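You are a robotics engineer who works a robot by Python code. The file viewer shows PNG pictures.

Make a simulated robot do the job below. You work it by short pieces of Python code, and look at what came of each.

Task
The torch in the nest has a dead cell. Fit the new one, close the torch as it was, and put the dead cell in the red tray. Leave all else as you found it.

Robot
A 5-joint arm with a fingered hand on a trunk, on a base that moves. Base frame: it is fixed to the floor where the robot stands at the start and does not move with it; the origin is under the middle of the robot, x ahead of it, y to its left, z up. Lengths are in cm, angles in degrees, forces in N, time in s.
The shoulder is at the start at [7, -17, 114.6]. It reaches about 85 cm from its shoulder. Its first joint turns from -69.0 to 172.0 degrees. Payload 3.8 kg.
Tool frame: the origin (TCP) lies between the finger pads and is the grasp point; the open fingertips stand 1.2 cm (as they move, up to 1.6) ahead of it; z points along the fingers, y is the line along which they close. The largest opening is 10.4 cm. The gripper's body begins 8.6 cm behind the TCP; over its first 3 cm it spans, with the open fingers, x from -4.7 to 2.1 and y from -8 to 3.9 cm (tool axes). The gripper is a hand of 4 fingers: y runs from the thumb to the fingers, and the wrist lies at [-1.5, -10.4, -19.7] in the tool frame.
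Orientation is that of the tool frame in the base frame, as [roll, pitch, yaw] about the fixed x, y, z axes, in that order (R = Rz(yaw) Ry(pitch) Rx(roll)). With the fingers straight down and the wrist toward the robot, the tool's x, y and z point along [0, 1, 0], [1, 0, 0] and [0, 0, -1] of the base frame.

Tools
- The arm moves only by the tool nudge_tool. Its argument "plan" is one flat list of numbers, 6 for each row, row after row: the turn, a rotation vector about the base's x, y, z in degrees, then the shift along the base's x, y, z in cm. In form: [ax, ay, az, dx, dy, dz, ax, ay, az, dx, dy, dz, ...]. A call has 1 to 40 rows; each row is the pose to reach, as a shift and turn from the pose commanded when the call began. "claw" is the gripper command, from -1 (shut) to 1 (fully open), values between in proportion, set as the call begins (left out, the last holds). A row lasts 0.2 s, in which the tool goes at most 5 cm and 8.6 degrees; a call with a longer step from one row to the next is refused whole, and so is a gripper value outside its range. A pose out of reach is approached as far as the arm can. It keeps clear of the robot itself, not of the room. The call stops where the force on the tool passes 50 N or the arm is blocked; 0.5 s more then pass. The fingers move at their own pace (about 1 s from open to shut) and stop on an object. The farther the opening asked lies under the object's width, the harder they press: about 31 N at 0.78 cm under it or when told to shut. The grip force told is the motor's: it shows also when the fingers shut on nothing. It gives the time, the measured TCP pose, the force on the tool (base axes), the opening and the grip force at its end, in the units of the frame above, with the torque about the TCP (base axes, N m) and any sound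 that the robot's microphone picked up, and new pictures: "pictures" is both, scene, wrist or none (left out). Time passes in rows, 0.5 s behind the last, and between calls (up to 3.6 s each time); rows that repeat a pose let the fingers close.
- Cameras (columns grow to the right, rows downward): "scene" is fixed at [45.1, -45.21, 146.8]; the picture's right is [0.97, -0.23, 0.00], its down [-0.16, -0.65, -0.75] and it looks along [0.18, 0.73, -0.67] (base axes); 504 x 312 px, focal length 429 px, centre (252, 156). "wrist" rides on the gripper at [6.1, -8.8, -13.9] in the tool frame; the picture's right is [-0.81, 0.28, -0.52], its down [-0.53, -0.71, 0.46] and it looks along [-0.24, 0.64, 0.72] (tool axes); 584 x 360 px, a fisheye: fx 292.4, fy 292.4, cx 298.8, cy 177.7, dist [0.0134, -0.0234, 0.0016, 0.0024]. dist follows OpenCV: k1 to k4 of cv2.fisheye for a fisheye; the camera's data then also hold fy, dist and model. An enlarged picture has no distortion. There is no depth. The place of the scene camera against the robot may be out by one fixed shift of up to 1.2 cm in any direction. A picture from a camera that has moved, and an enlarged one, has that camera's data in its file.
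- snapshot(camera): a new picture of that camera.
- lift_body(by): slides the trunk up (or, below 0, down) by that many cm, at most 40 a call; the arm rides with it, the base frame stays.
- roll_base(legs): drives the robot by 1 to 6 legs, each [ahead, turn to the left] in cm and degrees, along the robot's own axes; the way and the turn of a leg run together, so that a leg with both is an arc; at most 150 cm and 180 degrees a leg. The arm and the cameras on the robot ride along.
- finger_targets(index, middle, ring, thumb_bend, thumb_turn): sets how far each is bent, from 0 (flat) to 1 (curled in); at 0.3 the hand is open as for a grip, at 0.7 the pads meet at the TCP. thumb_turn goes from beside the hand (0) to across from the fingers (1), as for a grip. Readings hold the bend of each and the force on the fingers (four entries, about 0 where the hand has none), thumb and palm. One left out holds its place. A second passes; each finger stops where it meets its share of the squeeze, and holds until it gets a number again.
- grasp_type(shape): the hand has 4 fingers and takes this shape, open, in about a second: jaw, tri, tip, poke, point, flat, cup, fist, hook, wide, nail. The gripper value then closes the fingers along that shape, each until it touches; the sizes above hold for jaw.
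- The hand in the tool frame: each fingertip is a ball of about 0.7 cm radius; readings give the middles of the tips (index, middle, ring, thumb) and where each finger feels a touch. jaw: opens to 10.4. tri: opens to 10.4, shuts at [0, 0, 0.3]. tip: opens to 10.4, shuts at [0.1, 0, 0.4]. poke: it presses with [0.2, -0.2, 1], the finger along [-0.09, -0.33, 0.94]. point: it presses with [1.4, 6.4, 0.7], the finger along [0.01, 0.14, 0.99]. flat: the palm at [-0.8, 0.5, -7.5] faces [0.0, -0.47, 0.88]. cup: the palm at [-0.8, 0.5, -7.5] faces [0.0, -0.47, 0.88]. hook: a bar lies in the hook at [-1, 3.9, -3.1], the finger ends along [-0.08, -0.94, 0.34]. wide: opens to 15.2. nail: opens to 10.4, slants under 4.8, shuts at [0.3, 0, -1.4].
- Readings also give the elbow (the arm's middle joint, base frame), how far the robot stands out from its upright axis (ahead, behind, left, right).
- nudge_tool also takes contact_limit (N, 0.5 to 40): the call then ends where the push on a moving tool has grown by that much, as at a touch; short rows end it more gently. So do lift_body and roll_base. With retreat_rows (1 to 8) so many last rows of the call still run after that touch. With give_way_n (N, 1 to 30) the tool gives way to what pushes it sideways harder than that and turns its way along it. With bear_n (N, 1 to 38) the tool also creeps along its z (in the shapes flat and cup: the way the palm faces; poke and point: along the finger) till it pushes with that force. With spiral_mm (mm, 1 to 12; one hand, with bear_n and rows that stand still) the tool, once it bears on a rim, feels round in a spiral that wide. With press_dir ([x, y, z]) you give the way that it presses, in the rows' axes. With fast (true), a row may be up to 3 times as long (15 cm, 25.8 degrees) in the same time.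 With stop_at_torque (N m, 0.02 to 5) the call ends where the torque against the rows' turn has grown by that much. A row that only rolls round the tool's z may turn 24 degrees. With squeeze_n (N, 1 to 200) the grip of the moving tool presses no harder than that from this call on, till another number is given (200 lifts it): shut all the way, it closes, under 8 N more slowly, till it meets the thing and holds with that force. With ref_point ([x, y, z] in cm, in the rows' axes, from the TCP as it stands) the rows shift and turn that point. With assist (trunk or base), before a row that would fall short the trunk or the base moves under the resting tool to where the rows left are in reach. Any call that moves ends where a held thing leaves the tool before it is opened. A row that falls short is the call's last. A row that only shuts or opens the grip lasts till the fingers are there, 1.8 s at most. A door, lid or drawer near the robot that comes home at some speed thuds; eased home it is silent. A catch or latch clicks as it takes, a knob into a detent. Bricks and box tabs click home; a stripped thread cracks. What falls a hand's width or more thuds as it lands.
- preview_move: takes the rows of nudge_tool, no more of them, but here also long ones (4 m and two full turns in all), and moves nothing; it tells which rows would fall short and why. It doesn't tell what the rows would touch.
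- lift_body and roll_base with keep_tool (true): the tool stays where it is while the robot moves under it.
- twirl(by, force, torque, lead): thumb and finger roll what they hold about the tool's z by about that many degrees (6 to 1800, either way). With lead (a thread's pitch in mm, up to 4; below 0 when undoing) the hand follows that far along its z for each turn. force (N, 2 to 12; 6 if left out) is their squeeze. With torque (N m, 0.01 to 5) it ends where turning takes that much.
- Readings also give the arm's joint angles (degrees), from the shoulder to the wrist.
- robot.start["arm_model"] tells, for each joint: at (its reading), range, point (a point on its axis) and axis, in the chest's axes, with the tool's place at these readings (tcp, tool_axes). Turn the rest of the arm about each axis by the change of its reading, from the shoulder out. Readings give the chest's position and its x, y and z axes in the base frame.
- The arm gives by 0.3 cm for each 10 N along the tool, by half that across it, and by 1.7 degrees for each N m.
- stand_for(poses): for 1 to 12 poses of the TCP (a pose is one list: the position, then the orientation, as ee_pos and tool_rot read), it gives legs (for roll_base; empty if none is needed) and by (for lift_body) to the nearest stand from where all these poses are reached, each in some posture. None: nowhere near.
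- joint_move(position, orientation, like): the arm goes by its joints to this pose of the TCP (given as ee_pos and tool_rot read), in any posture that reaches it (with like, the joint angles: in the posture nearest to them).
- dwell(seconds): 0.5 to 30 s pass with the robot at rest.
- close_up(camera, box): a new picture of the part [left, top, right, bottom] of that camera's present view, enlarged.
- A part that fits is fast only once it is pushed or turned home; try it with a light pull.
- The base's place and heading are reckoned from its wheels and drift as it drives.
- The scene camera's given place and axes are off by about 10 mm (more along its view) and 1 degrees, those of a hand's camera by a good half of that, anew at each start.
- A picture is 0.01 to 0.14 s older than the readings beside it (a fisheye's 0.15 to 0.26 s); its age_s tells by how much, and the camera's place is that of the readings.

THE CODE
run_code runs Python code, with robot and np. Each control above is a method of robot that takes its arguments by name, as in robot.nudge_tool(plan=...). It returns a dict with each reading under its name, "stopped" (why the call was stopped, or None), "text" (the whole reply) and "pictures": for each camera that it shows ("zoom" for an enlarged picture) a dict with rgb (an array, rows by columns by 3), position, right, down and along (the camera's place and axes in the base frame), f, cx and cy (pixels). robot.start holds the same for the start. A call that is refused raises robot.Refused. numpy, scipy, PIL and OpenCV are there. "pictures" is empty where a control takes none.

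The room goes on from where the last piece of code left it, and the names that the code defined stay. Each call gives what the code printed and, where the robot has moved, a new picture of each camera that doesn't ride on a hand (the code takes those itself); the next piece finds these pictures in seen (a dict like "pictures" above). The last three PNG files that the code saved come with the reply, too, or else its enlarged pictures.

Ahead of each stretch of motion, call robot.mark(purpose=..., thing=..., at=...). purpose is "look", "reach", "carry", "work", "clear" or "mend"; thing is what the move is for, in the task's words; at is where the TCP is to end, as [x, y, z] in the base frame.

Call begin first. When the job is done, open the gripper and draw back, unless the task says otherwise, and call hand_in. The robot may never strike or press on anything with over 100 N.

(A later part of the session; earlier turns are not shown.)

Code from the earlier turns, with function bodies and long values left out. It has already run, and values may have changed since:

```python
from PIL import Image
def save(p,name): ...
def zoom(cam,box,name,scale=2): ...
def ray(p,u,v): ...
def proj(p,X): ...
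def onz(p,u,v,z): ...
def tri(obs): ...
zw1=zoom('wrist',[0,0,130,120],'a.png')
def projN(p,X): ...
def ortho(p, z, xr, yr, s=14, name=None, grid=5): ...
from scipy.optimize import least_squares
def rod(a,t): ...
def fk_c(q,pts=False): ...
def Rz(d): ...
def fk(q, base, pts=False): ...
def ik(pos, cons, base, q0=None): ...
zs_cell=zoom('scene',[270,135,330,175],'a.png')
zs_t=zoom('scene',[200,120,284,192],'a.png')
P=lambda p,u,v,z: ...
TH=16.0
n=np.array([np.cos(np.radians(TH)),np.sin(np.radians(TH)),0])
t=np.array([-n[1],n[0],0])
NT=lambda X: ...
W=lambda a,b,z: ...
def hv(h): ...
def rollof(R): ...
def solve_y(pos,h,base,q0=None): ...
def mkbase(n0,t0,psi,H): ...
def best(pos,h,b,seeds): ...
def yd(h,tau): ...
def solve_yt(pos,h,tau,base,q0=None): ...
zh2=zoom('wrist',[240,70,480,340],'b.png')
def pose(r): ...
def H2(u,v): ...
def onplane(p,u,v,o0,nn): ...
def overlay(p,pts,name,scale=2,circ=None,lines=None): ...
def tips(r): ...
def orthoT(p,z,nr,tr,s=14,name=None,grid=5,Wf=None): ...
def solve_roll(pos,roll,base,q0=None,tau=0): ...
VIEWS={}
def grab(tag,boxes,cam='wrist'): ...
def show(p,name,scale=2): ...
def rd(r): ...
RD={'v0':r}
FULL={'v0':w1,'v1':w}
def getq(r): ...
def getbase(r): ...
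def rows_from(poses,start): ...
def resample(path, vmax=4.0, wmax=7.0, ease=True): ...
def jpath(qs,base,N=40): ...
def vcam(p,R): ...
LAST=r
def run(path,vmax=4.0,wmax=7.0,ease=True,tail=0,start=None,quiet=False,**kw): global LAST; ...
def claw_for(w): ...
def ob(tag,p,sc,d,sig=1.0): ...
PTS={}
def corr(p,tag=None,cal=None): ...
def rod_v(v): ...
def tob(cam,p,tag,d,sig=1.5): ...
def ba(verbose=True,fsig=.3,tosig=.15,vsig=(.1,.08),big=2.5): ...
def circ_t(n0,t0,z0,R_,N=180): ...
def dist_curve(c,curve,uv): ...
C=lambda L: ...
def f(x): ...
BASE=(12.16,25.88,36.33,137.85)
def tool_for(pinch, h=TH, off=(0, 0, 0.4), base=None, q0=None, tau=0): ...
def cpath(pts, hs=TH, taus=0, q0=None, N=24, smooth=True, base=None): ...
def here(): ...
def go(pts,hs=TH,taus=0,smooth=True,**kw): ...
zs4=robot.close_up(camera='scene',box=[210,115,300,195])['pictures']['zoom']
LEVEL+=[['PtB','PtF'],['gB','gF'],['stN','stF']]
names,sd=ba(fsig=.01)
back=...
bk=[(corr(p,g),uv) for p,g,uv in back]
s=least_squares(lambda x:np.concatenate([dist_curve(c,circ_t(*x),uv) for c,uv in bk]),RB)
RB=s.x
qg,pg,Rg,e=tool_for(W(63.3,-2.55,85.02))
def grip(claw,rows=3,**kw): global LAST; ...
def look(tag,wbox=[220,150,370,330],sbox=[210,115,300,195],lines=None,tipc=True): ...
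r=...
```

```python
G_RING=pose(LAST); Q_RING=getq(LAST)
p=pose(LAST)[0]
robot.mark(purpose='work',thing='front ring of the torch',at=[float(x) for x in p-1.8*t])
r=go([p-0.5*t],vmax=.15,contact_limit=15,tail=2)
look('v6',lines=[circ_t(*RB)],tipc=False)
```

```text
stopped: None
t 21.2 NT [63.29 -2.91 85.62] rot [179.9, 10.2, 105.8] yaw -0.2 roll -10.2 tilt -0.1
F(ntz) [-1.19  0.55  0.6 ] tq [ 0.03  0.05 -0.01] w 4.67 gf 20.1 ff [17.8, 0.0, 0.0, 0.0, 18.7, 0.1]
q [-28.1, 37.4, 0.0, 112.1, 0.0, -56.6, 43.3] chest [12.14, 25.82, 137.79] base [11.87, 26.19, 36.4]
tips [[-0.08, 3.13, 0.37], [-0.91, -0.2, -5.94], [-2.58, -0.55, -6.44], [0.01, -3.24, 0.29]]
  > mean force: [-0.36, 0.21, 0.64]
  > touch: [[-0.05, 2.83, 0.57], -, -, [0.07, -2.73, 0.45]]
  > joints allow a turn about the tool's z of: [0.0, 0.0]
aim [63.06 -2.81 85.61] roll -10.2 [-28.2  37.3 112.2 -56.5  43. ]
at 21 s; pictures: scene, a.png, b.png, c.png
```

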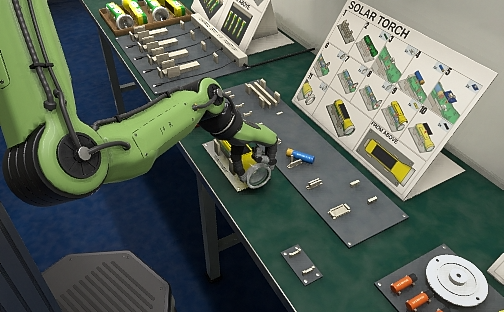

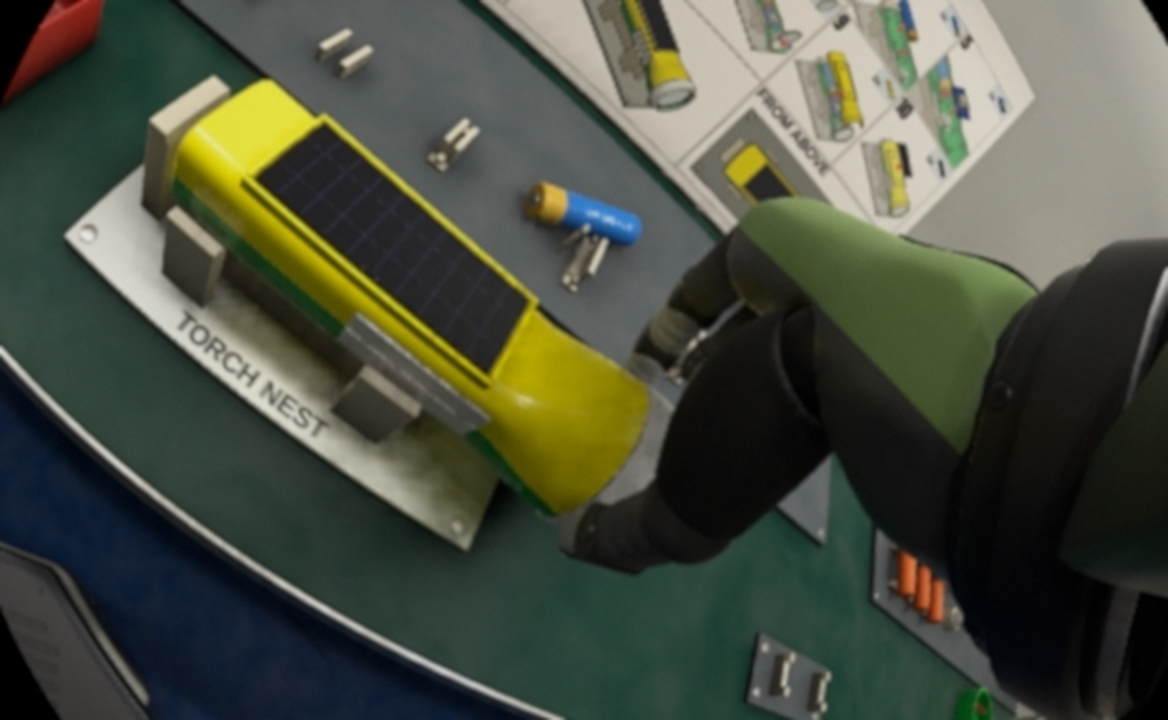

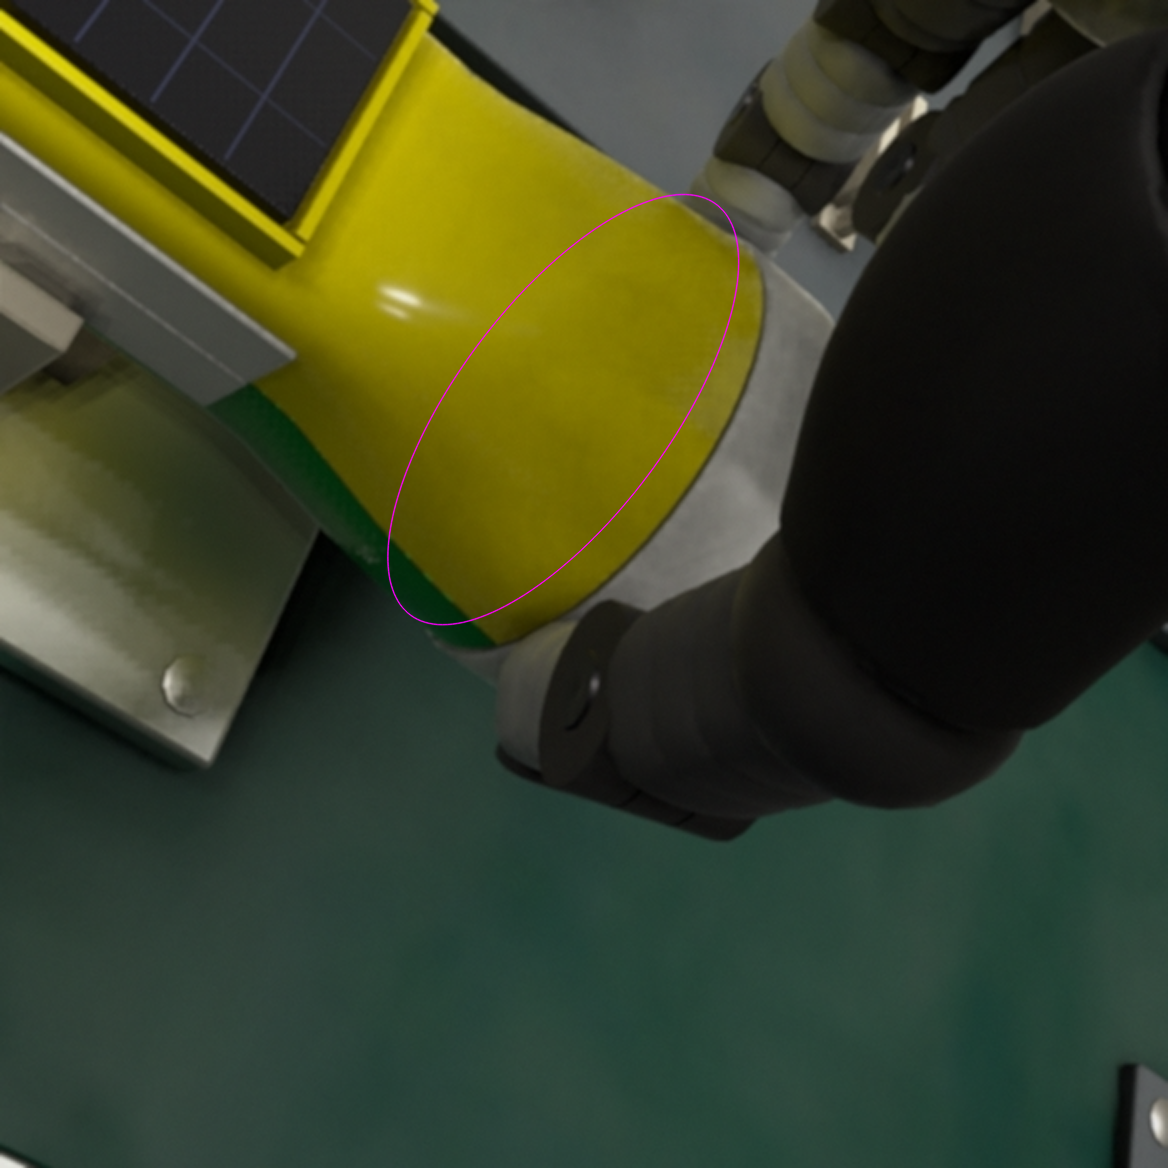

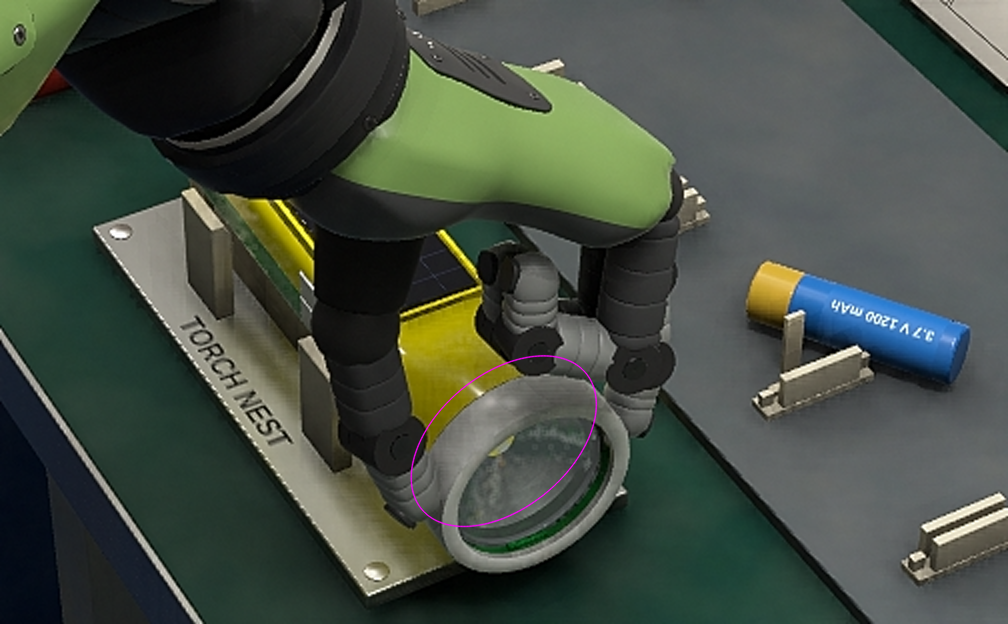

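```python
z=zoom('scene',[285,70,335,112],'a.png')
def crop(p,box,name,s=4):
    im=Image.fromarray(p['rgb']).crop(box); im.resize((im.width*s,im.height*s),Image.LANCZOS).save(name)
show(VIEWS['v3'][7],'b.png')
z=zoom('scene',[240,160,282,195],'c.png')
```

```text
at 21 s; pictures: a.png, b.png, c.png
```

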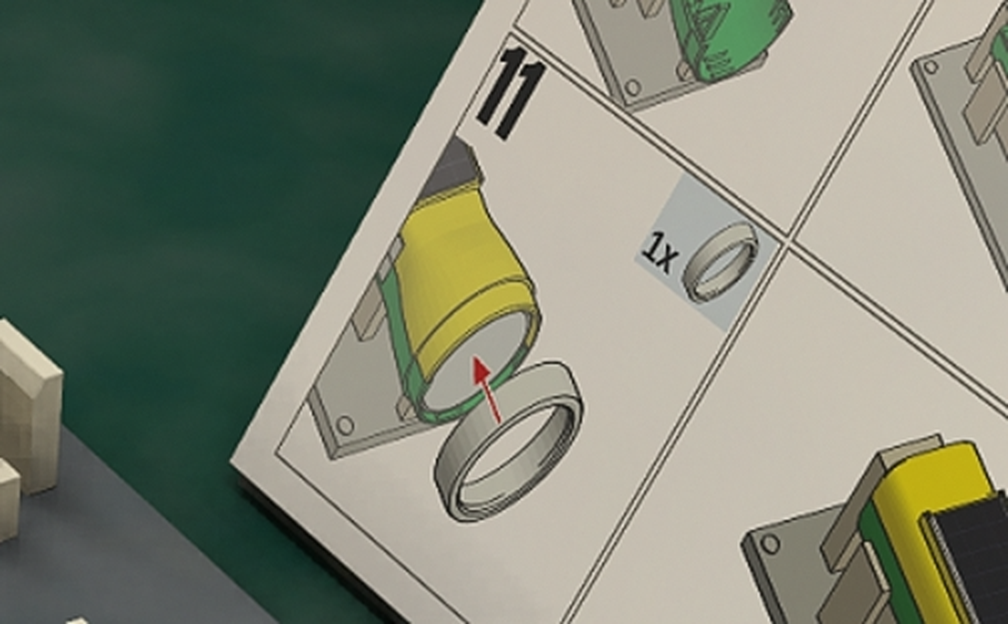

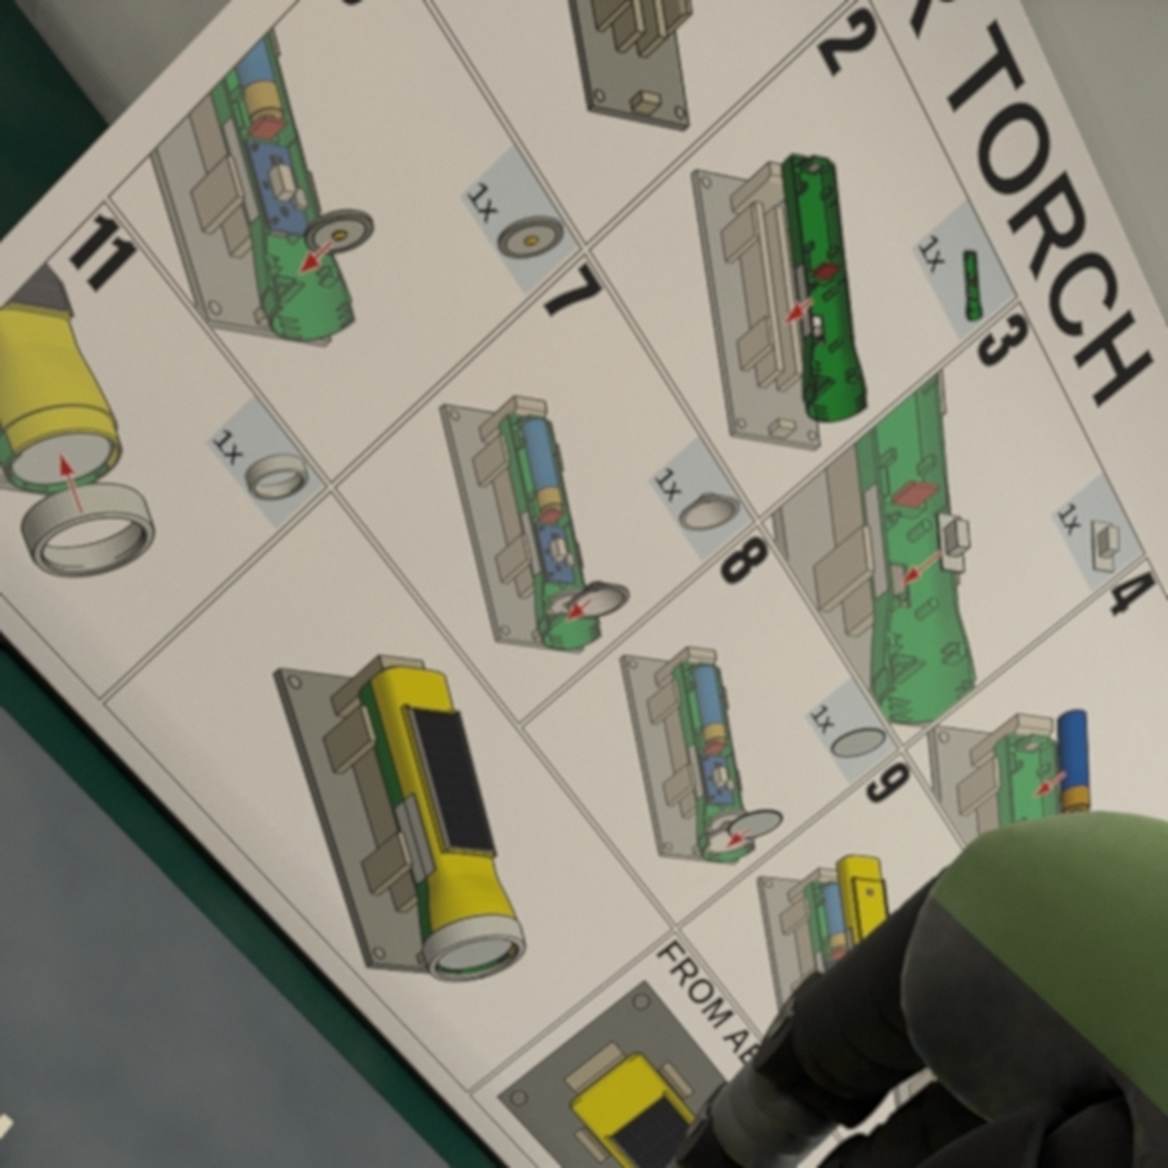

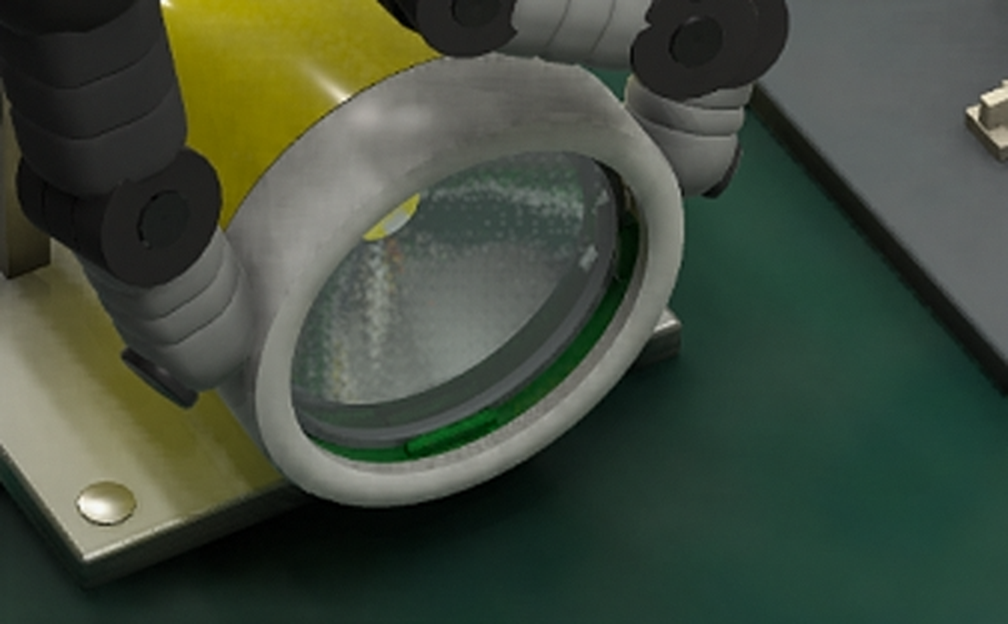

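```python
show(VIEWS['v0'][3],'a.png'); show(VIEWS['v1'][3],'b.png'); crop(zh2,(190,0,560,120),'c.png',4)
```

```text
at 21 s; pictures: a.png, b.png, c.png
```

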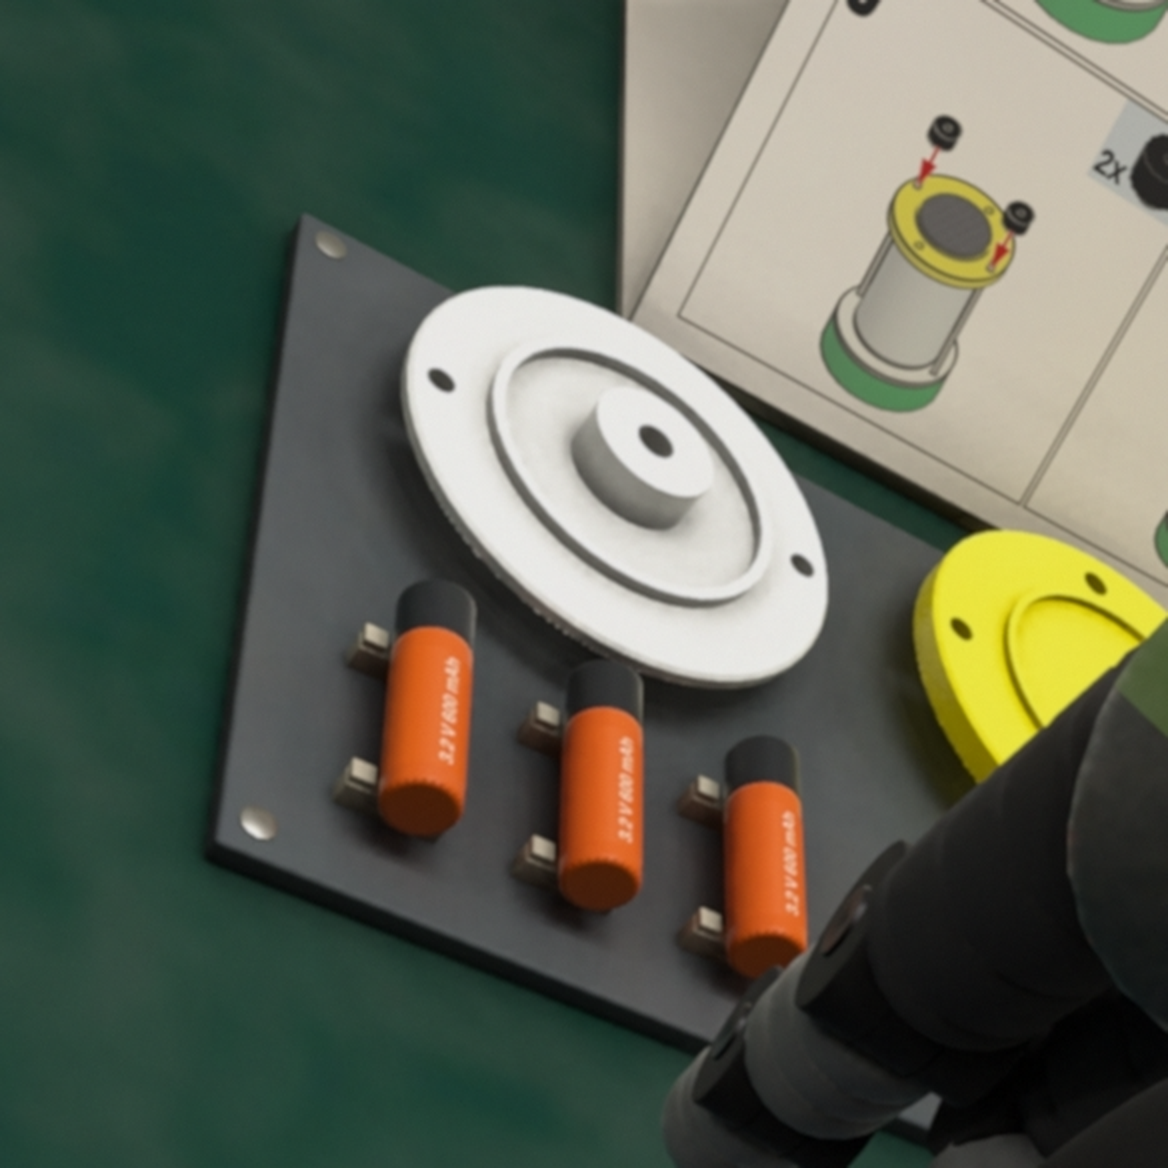

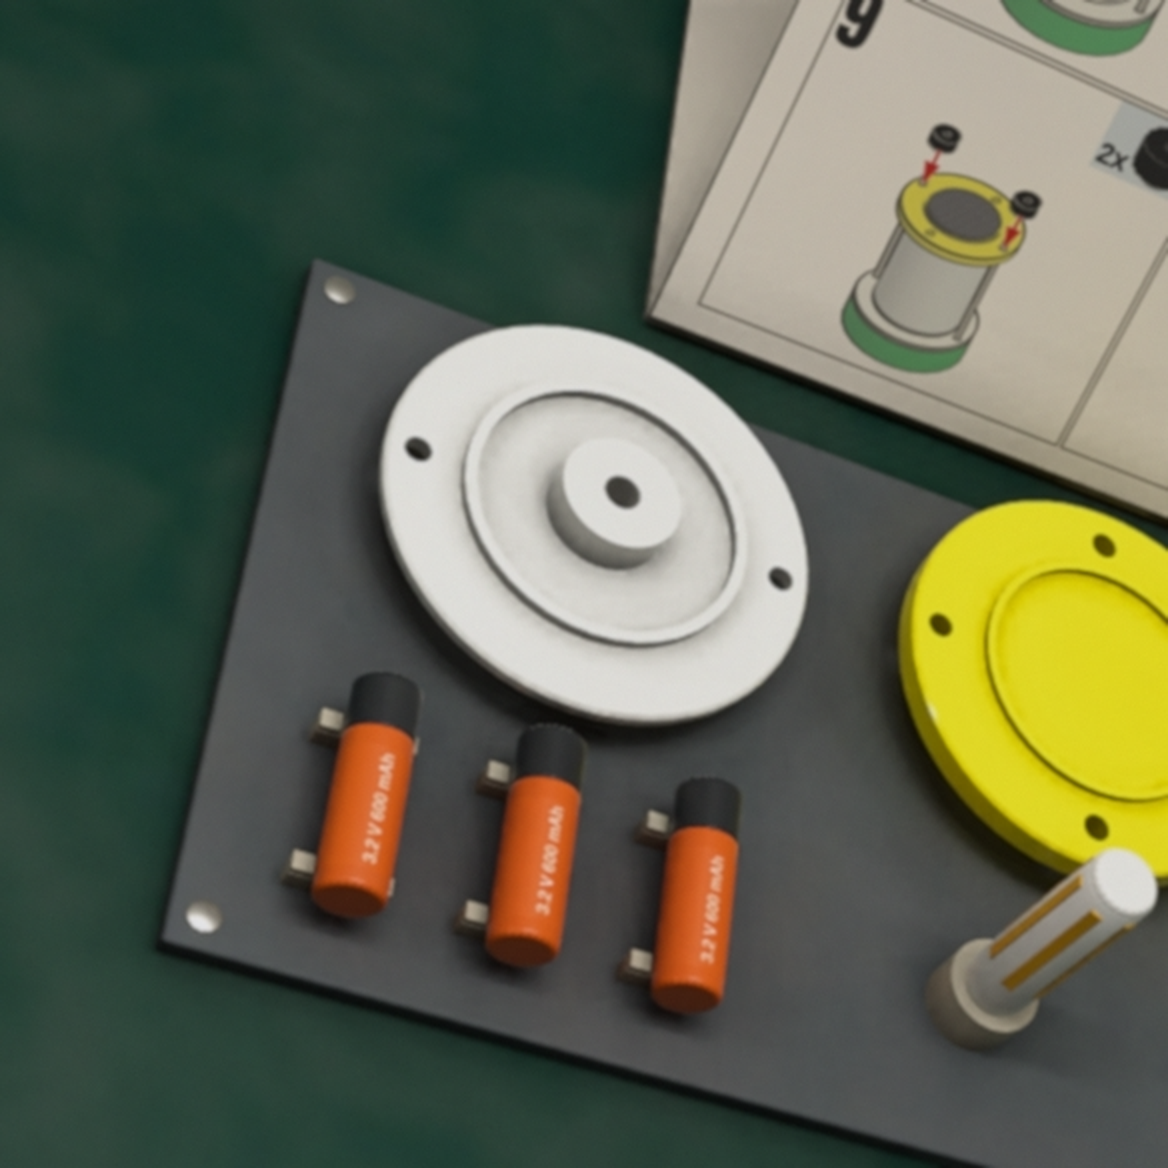

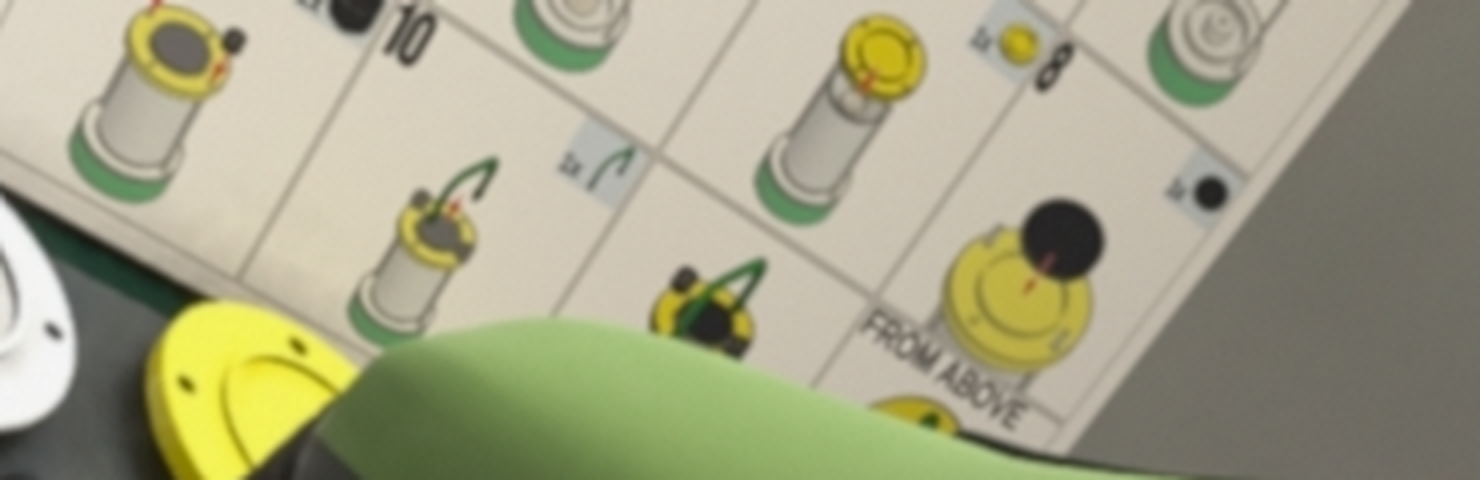

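```python
AXP=W(63.3,0,84.66)
def twist_pose(phi,tt,base=None,q0=None,dn=0,dz=0,hoff=0.55,off=(0,0,.35)):
    # hand turned by phi about +t (phi>0: screws on, index side down); pinch hoff above the axis in the hand's frame
    base=base or BASE
    Rr=rod(t,np.radians(phi)); y=Rr@n
    pinch=AXP+tt*t+dn*n+np.array([0,0,dz])+Rr@np.array([0,0,hoff])
    pos=pinch.copy(); q=getq(LAST) if q0 is None else q0
    for i in range(3):
        q,e=ik(pos,lambda R:R[:,1]-y,base,q); p,R=fk(q,base); pos=pinch-R@np.array(off)
    roll=np.degrees(np.arcsin((Rr.T@R[:,0])[2]))
    return q,p,R,e,roll
print(rod(t,np.radians(10))@n)
for H in (128,133,137.85,143,148):
    b=BASE[:3]+(H,); o=[]
    for sg in (-1,1):
        q=Q_RING; oo=[]
        for phi in range(0,sg*61,sg*10):
            q,p,R,e,ro=twist_pose(phi,-2.4,b,q); oo.append('%d:%.0f%s'%(phi,ro,'X' if e>.05 else ''))
        o+= oo[::-1] if sg<0 else oo[1:]
    print(H,' '.join(o))
q=Q_RING
for phi in (-40,-20,0,20,40):
    q,p,R,e,ro=twist_pose(phi,-2.4,None,Q_RING); P_=fk(q,BASE,True)[2]; print(phi,q.round(),'elbow',NT(P_[2]),'wrist',NT(P_[3]))
```

```text
[ 0.95  0.27 -0.17]
128 -60:62 -50:65 -40:67 -30:69 -20:-1X -10:-5X 0:-19 10:-26 20:-31 30:-33 40:-35X 50:-36X 60:-34X
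133 -60:51 -50:54 -40:55 -30:55 -20:53 -10:6X 0:-14 10:-23 20:-28 30:-31 40:-32 50:-32 60:-31X
137.85 -60:41 -50:44 -40:45 -30:43 -20:38 -10:19 0:-10 10:-19 20:-25 30:-28 40:-30 50:-30 60:-30
143 -60:28X -50:34 -40:35 -30:33 -20:26 -10:9 0:-7 10:-16 20:-22 30:-25 40:-28 50:-28 60:-27
148 -60:24X -50:23X -40:27 -30:25 -20:19 -10:7 0:-5 10:-14 20:-19 30:-23 40:-25 50:-26 60:-22
-40 [-24.  34.  57.  59.  64.] elbow [ 29.74 -12.95 111.07] wrist [ 46.47 -17.62  88.47]
-20 [-35.  43.  81.  26.  76.] elbow [ 28.28 -17.82 115.89] wrist [ 48.21 -15.97  95.59]
0 [-27.  36. 112. -57.  42.] elbow [ 28.92 -14.24 112.19] wrist [ 52.85  -0.4  105.25]
20 [-10.  27. 105. -85.  15.] elbow [ 34.2   -7.16 107.5 ] wrist [ 60.12   4.65 106.48]
40 [   3.   23.   90. -100.   -1.] elbow [ 40.24  -2.54 106.73] wrist [ 67.32   6.31 105.7 ]
at 21 s; pictures: none, as the robot has not moved
```

```python
print(NT(np.array([BASE[0],BASE[1],0])))
def scan(b,tt=-2.4,rng=range(-40,61,10)):
    out={}
    q0,e,_=solve_y(W(63.3,tt,85.5),TH,b,[10,5,100,-80,0])
    for sg in (-1,1):
        q=q0
        for phi in [x for x in sorted(rng,key=abs) if x*sg>=0]:
            q,p,R,e,ro=twist_pose(phi,tt,b,q); out[phi]='%.0f%s'%(ro,'X' if e>.05 else '')
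    return ' '.join('%5s'%out[k] for k in rng)
print('phi',list(range(-40,61,10)))
for psi in (10,5,0,-5,-10,-15):
    for H in (120,130,138):
        print('%3d %d'%(psi,H),scan(mkbase(18.85,21.5,psi,H)))
print('aligned')
for n0 in (10,14,19):
    for H in (120,130,138): print(n0,H,scan(mkbase(n0,13.05,0,H)))
```

```text
[18.82 21.53  0.  ]
phi [-40, -30, -20, -10, 0, 10, 20, 30, 40, 50, 60]
 10 120    64    4X   -1X   -15   -20   -22  -24X  -26X  -27X  -25X   -8X
 10 130    38    34    15    -7   -14   -18   -20   -21   -21  -20X  -17X
 10 138    23    17     7    -3   -10   -15   -17   -18   -19   -18   -16
  5 120    49    47    -6   -14   -17   -18  -19X  -19X  -19X  -15X   -4X
  5 130    22    13    -1    -8   -13   -15   -16   -16   -15  -13X  -10X
  5 138    12     7     0    -6   -10   -12   -14   -14   -13   -12   -10
  0 120    24    -0    -9   -12   -13   -13  -13X  -13X  -12X   -7X   -1X
  0 130     7     0    -5    -9   -11   -12   -11   -11    -9   -7X   -5X
  0 138     3    -1    -4    -7    -9   -10   -10   -10    -8    -7    -4
 -5 120    -3    -8   -10   -10   -10    -9   -8X   -8X   -6X   -2X    2X
 -5 130    -4    -6    -8    -9    -9    -8    -7    -6    -4   -2X    0X
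 -5 138    -5    -7    -8    -8    -8    -8    -7    -5    -4    -2     1
-10 120   -12   -11   -10    -9    -7    -5   -3X   -2X   -0X    3X    5X
-10 130   -12   -12   -10    -9    -7    -5    -3    -1     1     3     5
-10 138   -12   -12   -10    -9    -7    -5    -3    -1     1     3    5X
-15 120   -21   -15   -10    -7    -4    -1    1X    3X    5X    7X    8X
-15 130   -20   -16   -12    -8    -5    -2     1     3     6     8     9
-15 138   -19   -16   -13    -9    -6    -3     0     3     5     7    8X
aligned
10 120    -0    -0    -0    -0    -0    -0    -0   -0X   -0X   -0X   -0X
10 130    -0    -0    -0    -0    -0    -0    -0    -0    -0    -0    0X
10 138    -0    -0    -0    -0    -0    -0    -0    -0    -0    0X    0X
14 120    -0    -0    -0    -0    -0    -0   -0X   -0X   -0X   -0X   -0X
14 130    -0    -0    -0    -0    -0    -0    -0    -0    -0    -0    -0
14 138    -0    -0    -0    -0    -0    -0    -0    -0    -0    -0    0X
19 120     0    -0    -0    -0    -0    -0    0X    0X   -0X   -1X   -0X
19 130     0    -0    -0    -0    -0    -0    -0    -0    -0   -0X   -0X
19 138    -0    -0    -0    -0    -0    -0    -0    -0    -0    -0    -0
at 21 s; pictures: none, as the robot has not moved
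```

```python
robot.mark(purpose='work',thing='front ring of the torch',at=[float(x) for x in pose(LAST)[0]])
LAST=robot.roll_base(legs=[[0,-25.4]],keep_tool=True,contact_limit=10); rd(LAST)
print(getbase(LAST),NT(np.array(LAST['chest position'])))
look('v7',lines=[circ_t(*RB)],tipc=False)
```

```text
stopped: None
t 22.5 NT [63.27 -2.91 85.6 ] rot [179.8, 10.6, 105.8] yaw -0.2 roll -10.6 tilt -0.2
F(ntz) [ 0.27 -0.49 -0.4 ] tq [-0.    0.02 -0.01] w 4.62 gf 20.1 ff [18.9, 0.1, 0.0, 0.0, 19.1, 0.0]
q [-25.2, 34.2, 0.0, 111.7, 0.0, -57.4, 37.8] chest [12.14, 25.87, 137.8] base [12.48, 25.77, 34.1]
tips [[0.01, 3.28, 0.41], [-0.91, -0.2, -5.94], [-2.54, -0.4, -6.6], [-0.08, -3.08, 0.28]]
  > touch: [[-0.08, 2.94, 0.52], -, -, [-0.14, -2.68, 0.42]]
  > cut short: leg 1
(12.14, 25.87, np.float64(34.12549054037715), 137.8) [ 18.8   21.52 137.8 ]
at 23 s; pictures: scene, a.png, b.png, c.png
```

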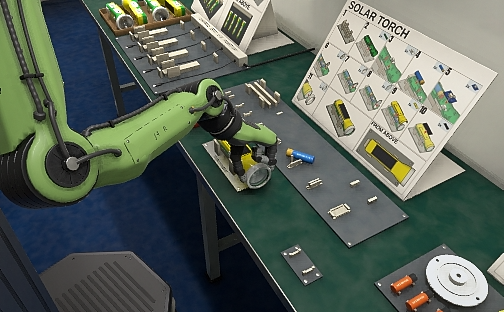

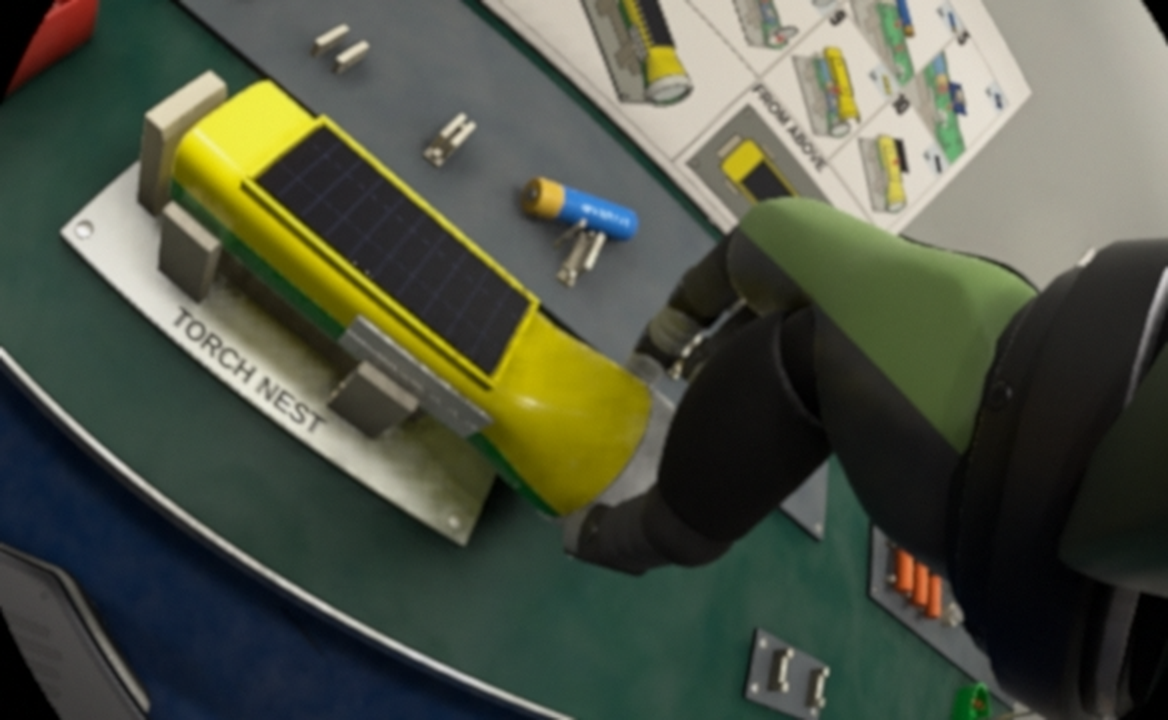

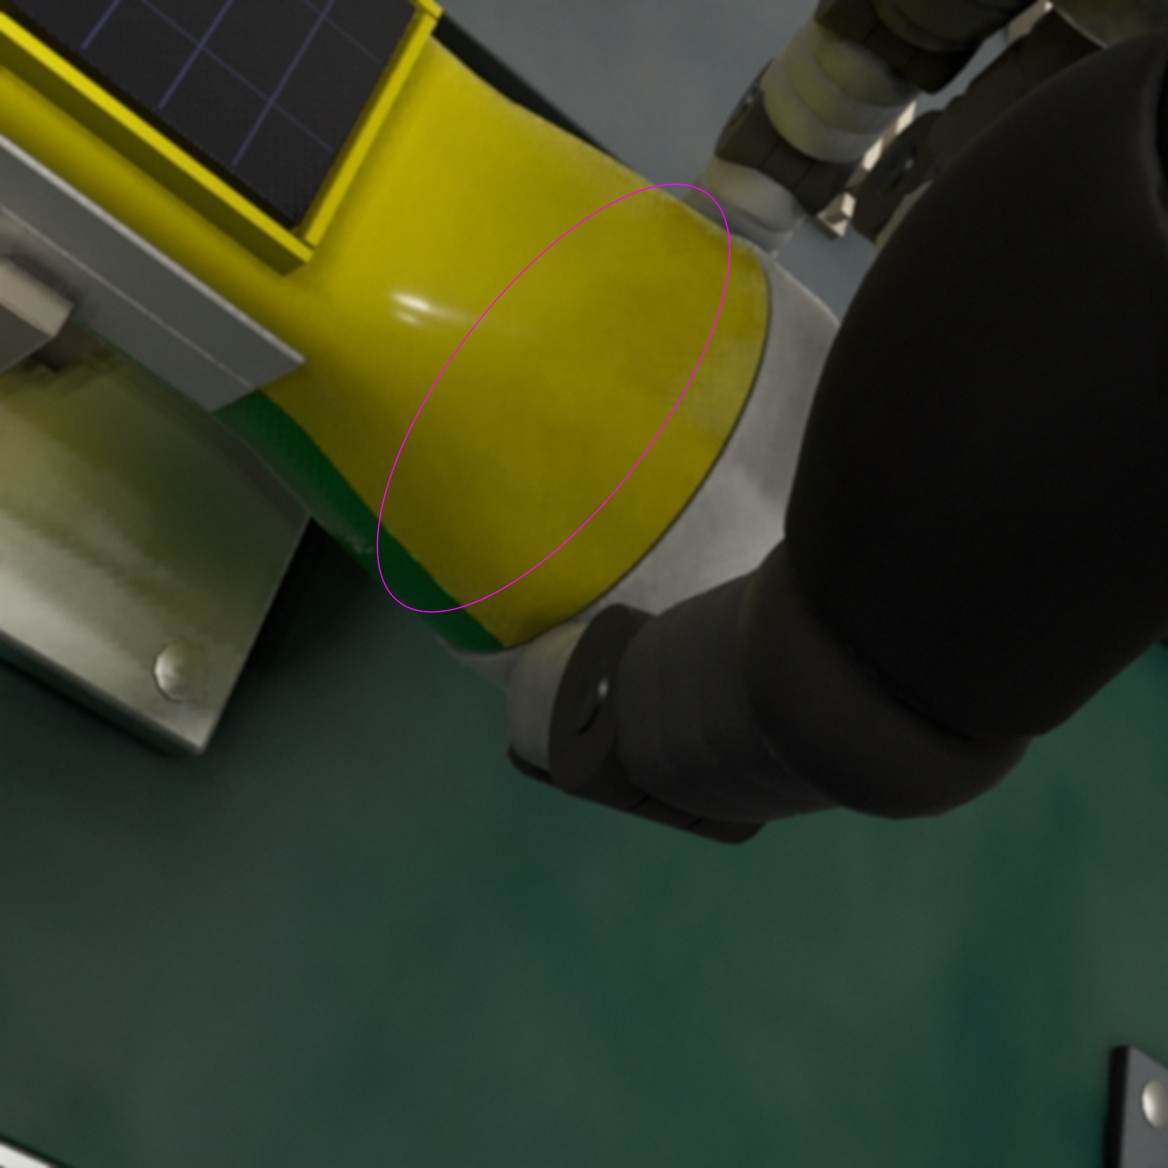

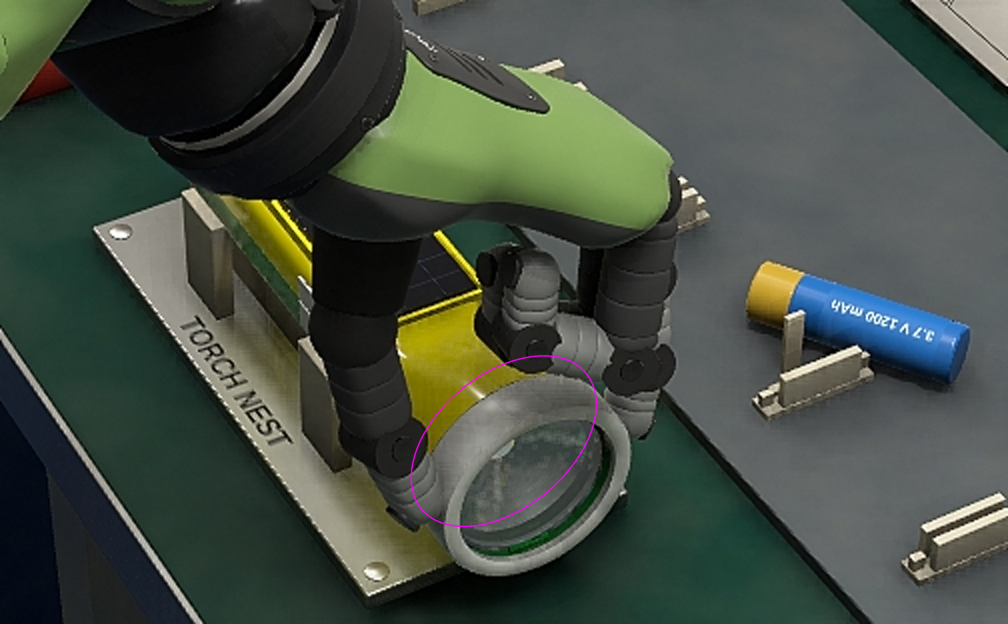

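```python
print(LAST['text'])
p,R=pose(LAST); q=getq(LAST)
for psi in np.arange(20.3,-8,-2.5):
    q,e,rr=solve_y(p,TH-.2,mkbase(18.8,21.52,psi,137.8),q); print(round(psi,1),round(rr,2),q.round(1))
```

```text
t: 22.5
ee_pos: [61.62, 14.64, 85.6]
tool_rot: [179.8, 10.6, 105.8]
wrist_force: [0.4, -0.4, -0.4]
torque: [-0.01, 0.02, -0.01]
grip_width: 4.62
grip_force: 20.1
shape: tip
bend: [0.5, 1.0, 1.0, 0.57, 1.0]
finger forces: [18.9, 0.1, 0.0, 0.0, 19.1, 0.0]
fingertips: [[0.01, 3.28, 0.41], [-0.91, -0.2, -5.94], [-2.54, -0.4, -6.6], [-0.08, -3.08, 0.28]]
touch: [[-0.08, 2.94, 0.52], -, -, [-0.14, -2.68, 0.42]]
joint angles: [-25.2, 34.2, 0.0, 111.7, 0.0, -57.4, 37.8]
elbow: [30.43, -5.15, 111.0]
trunk travel left (down, up): [-83.1, 10.9]
robot x, y, heading: [12.48, 25.77, 34.1]
stands out: [40.2, 27.2, 30.9, 43.2]
chest position: [12.14, 25.87, 137.8]
chest axes: [[0.8278, 0.561, -0.0002], [-0.561, 0.8278, -0.0001], [0.0001, 0.0002, 1.0]]
cut short: leg 1
20.3 -10.43 [-27.8  37.2 112.  -56.9  42.8]
17.8 -10.88 [-24.4  33.5 111.5 -58.1  36.5]
15.3 -11.08 [-21.4  30.1 110.9 -59.   30.7]
12.8 -11.11 [-18.6  26.7 110.2 -59.6  25.3]
10.3 -11.0 [-16.1  23.5 109.5 -60.1  20.2]
7.8 -10.8 [-13.8  20.4 108.6 -60.5  15.4]
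5.3 -10.52 [-11.6  17.3 107.7 -60.8  10.9]
2.8 -10.18 [ -9.6  14.3 106.7 -61.    6.6]
0.3 -9.77 [ -7.8  11.4 105.7 -61.1   2.5]
-2.2 -9.31 [ -6.    8.5 104.5 -61.3  -1.4]
-4.7 -8.81 [ -4.5   5.8 103.3 -61.4  -5. ]
-7.2 -8.26 [ -3.    3.1 102.1 -61.4  -8.6]
at 23 s; pictures: none, as the robot has not moved
```

```python
BASE=getbase(LAST)
p=pose(LAST)[0]
robot.mark(purpose='mend',thing='torch',at=[float(x) for x in p+0.62*t])
r=go([p+0.62*t],vmax=.3,contact_limit=4)
r=grip(claw_for(7.4),rows=2)
robot.mark(purpose='reach',thing='front ring of the torch',at=[float(x) for x in pose(LAST)[0]])
LAST=robot.roll_base(legs=[[0,-23.1]],keep_tool=True); rd(LAST)
print(getbase(LAST),NT(np.array(LAST['chest position'])))
look('v8',lines=[circ_t(*RB)],tipc=True)
```

```text
stopped: None
t 24.4 NT [63.22 -2.25 85.57] rot [-180.0, 10.3, 106.0] yaw -0.0 roll -10.3 tilt 0.0
F(ntz) [ 0.48 -0.87  2.7 ] tq [-0.03 -0.01  0.  ] w 4.59 gf 19.7 ff [19.3, 0.0, 0.1, 0.0, 18.8, 0.0]
q [-24.7, 33.1, 0.0, 111.9, 0.0, -58.0, 36.8] chest [12.14, 25.81, 137.8] base [12.48, 25.77, 34.2]
tips [[-0.16, 3.31, 0.42], [-0.91, -0.2, -5.94], [-2.54, -0.4, -6.6], [-0.08, -3.08, 0.28]]
  > touch: [[0.01, 2.92, 0.54], -, -, [-0.17, -2.72, 0.38]]
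  > joints allow a turn about the tool's z of: [0.0, 0.0]
aim [63.27 -2.29 85.6 ] roll -10.4 [-24.5  33.1 111.8 -58.2  36.5]
stopped: None
t 25.9 NT [63.15 -2.27 85.57] rot [-179.9, 10.3, 106.0] yaw -0.0 roll -10.3 tilt 0.1
F(ntz) [ 0.18  0.26 -0.7 ] tq [-0.01  0.04 -0.01] w 7.35 gf 0.1 ff [0.0, 0.0, 0.0, 0.0, 0.0, 0.1]
q [-24.7, 33.1, 0.0, 111.8, 0.0, -57.9, 36.7] chest [12.15, 25.82, 137.79] base [12.48, 25.77, 34.2]
tips [[0.04, 4.42, 0.43], [-0.88, -0.4, -4.77], [-2.48, -0.72, -5.47], [0.03, -4.55, 0.29]]
  > mean force: [-0.07, 0.0, 0.49]
  > joints allow a turn about the tool's z of: [0.0, 0.0]
stopped: None
t 28.9 NT [63.16 -2.38 85.49] rot [-179.9, 10.0, 106.1] yaw 0.1 roll -10.0 tilt 0.1
F(ntz) [ 0.15  0.89 -0.4 ] tq [-0.01  0.    0.  ] w 7.35 gf 0.0 ff [0.1, 0.0, 0.0, 0.0, 0.1, 0.1]
q [-11.2, 15.7, 0.0, 107.7, 0.0, -60.7, 9.1] chest [12.14, 25.82, 137.8] base [12.41, 26.18, 20.4]
tips [[0.04, 4.42, 0.43], [-0.88, -0.4, -4.77], [-2.48, -0.72, -5.47], [0.03, -4.55, 0.29]]
  > cut short: leg 1
(12.14, 25.82, np.float64(20.542633129445107), 137.8) [ 18.79  21.47 137.8 ]
at 29 s; pictures: scene, a.png, b.png, c.png
```

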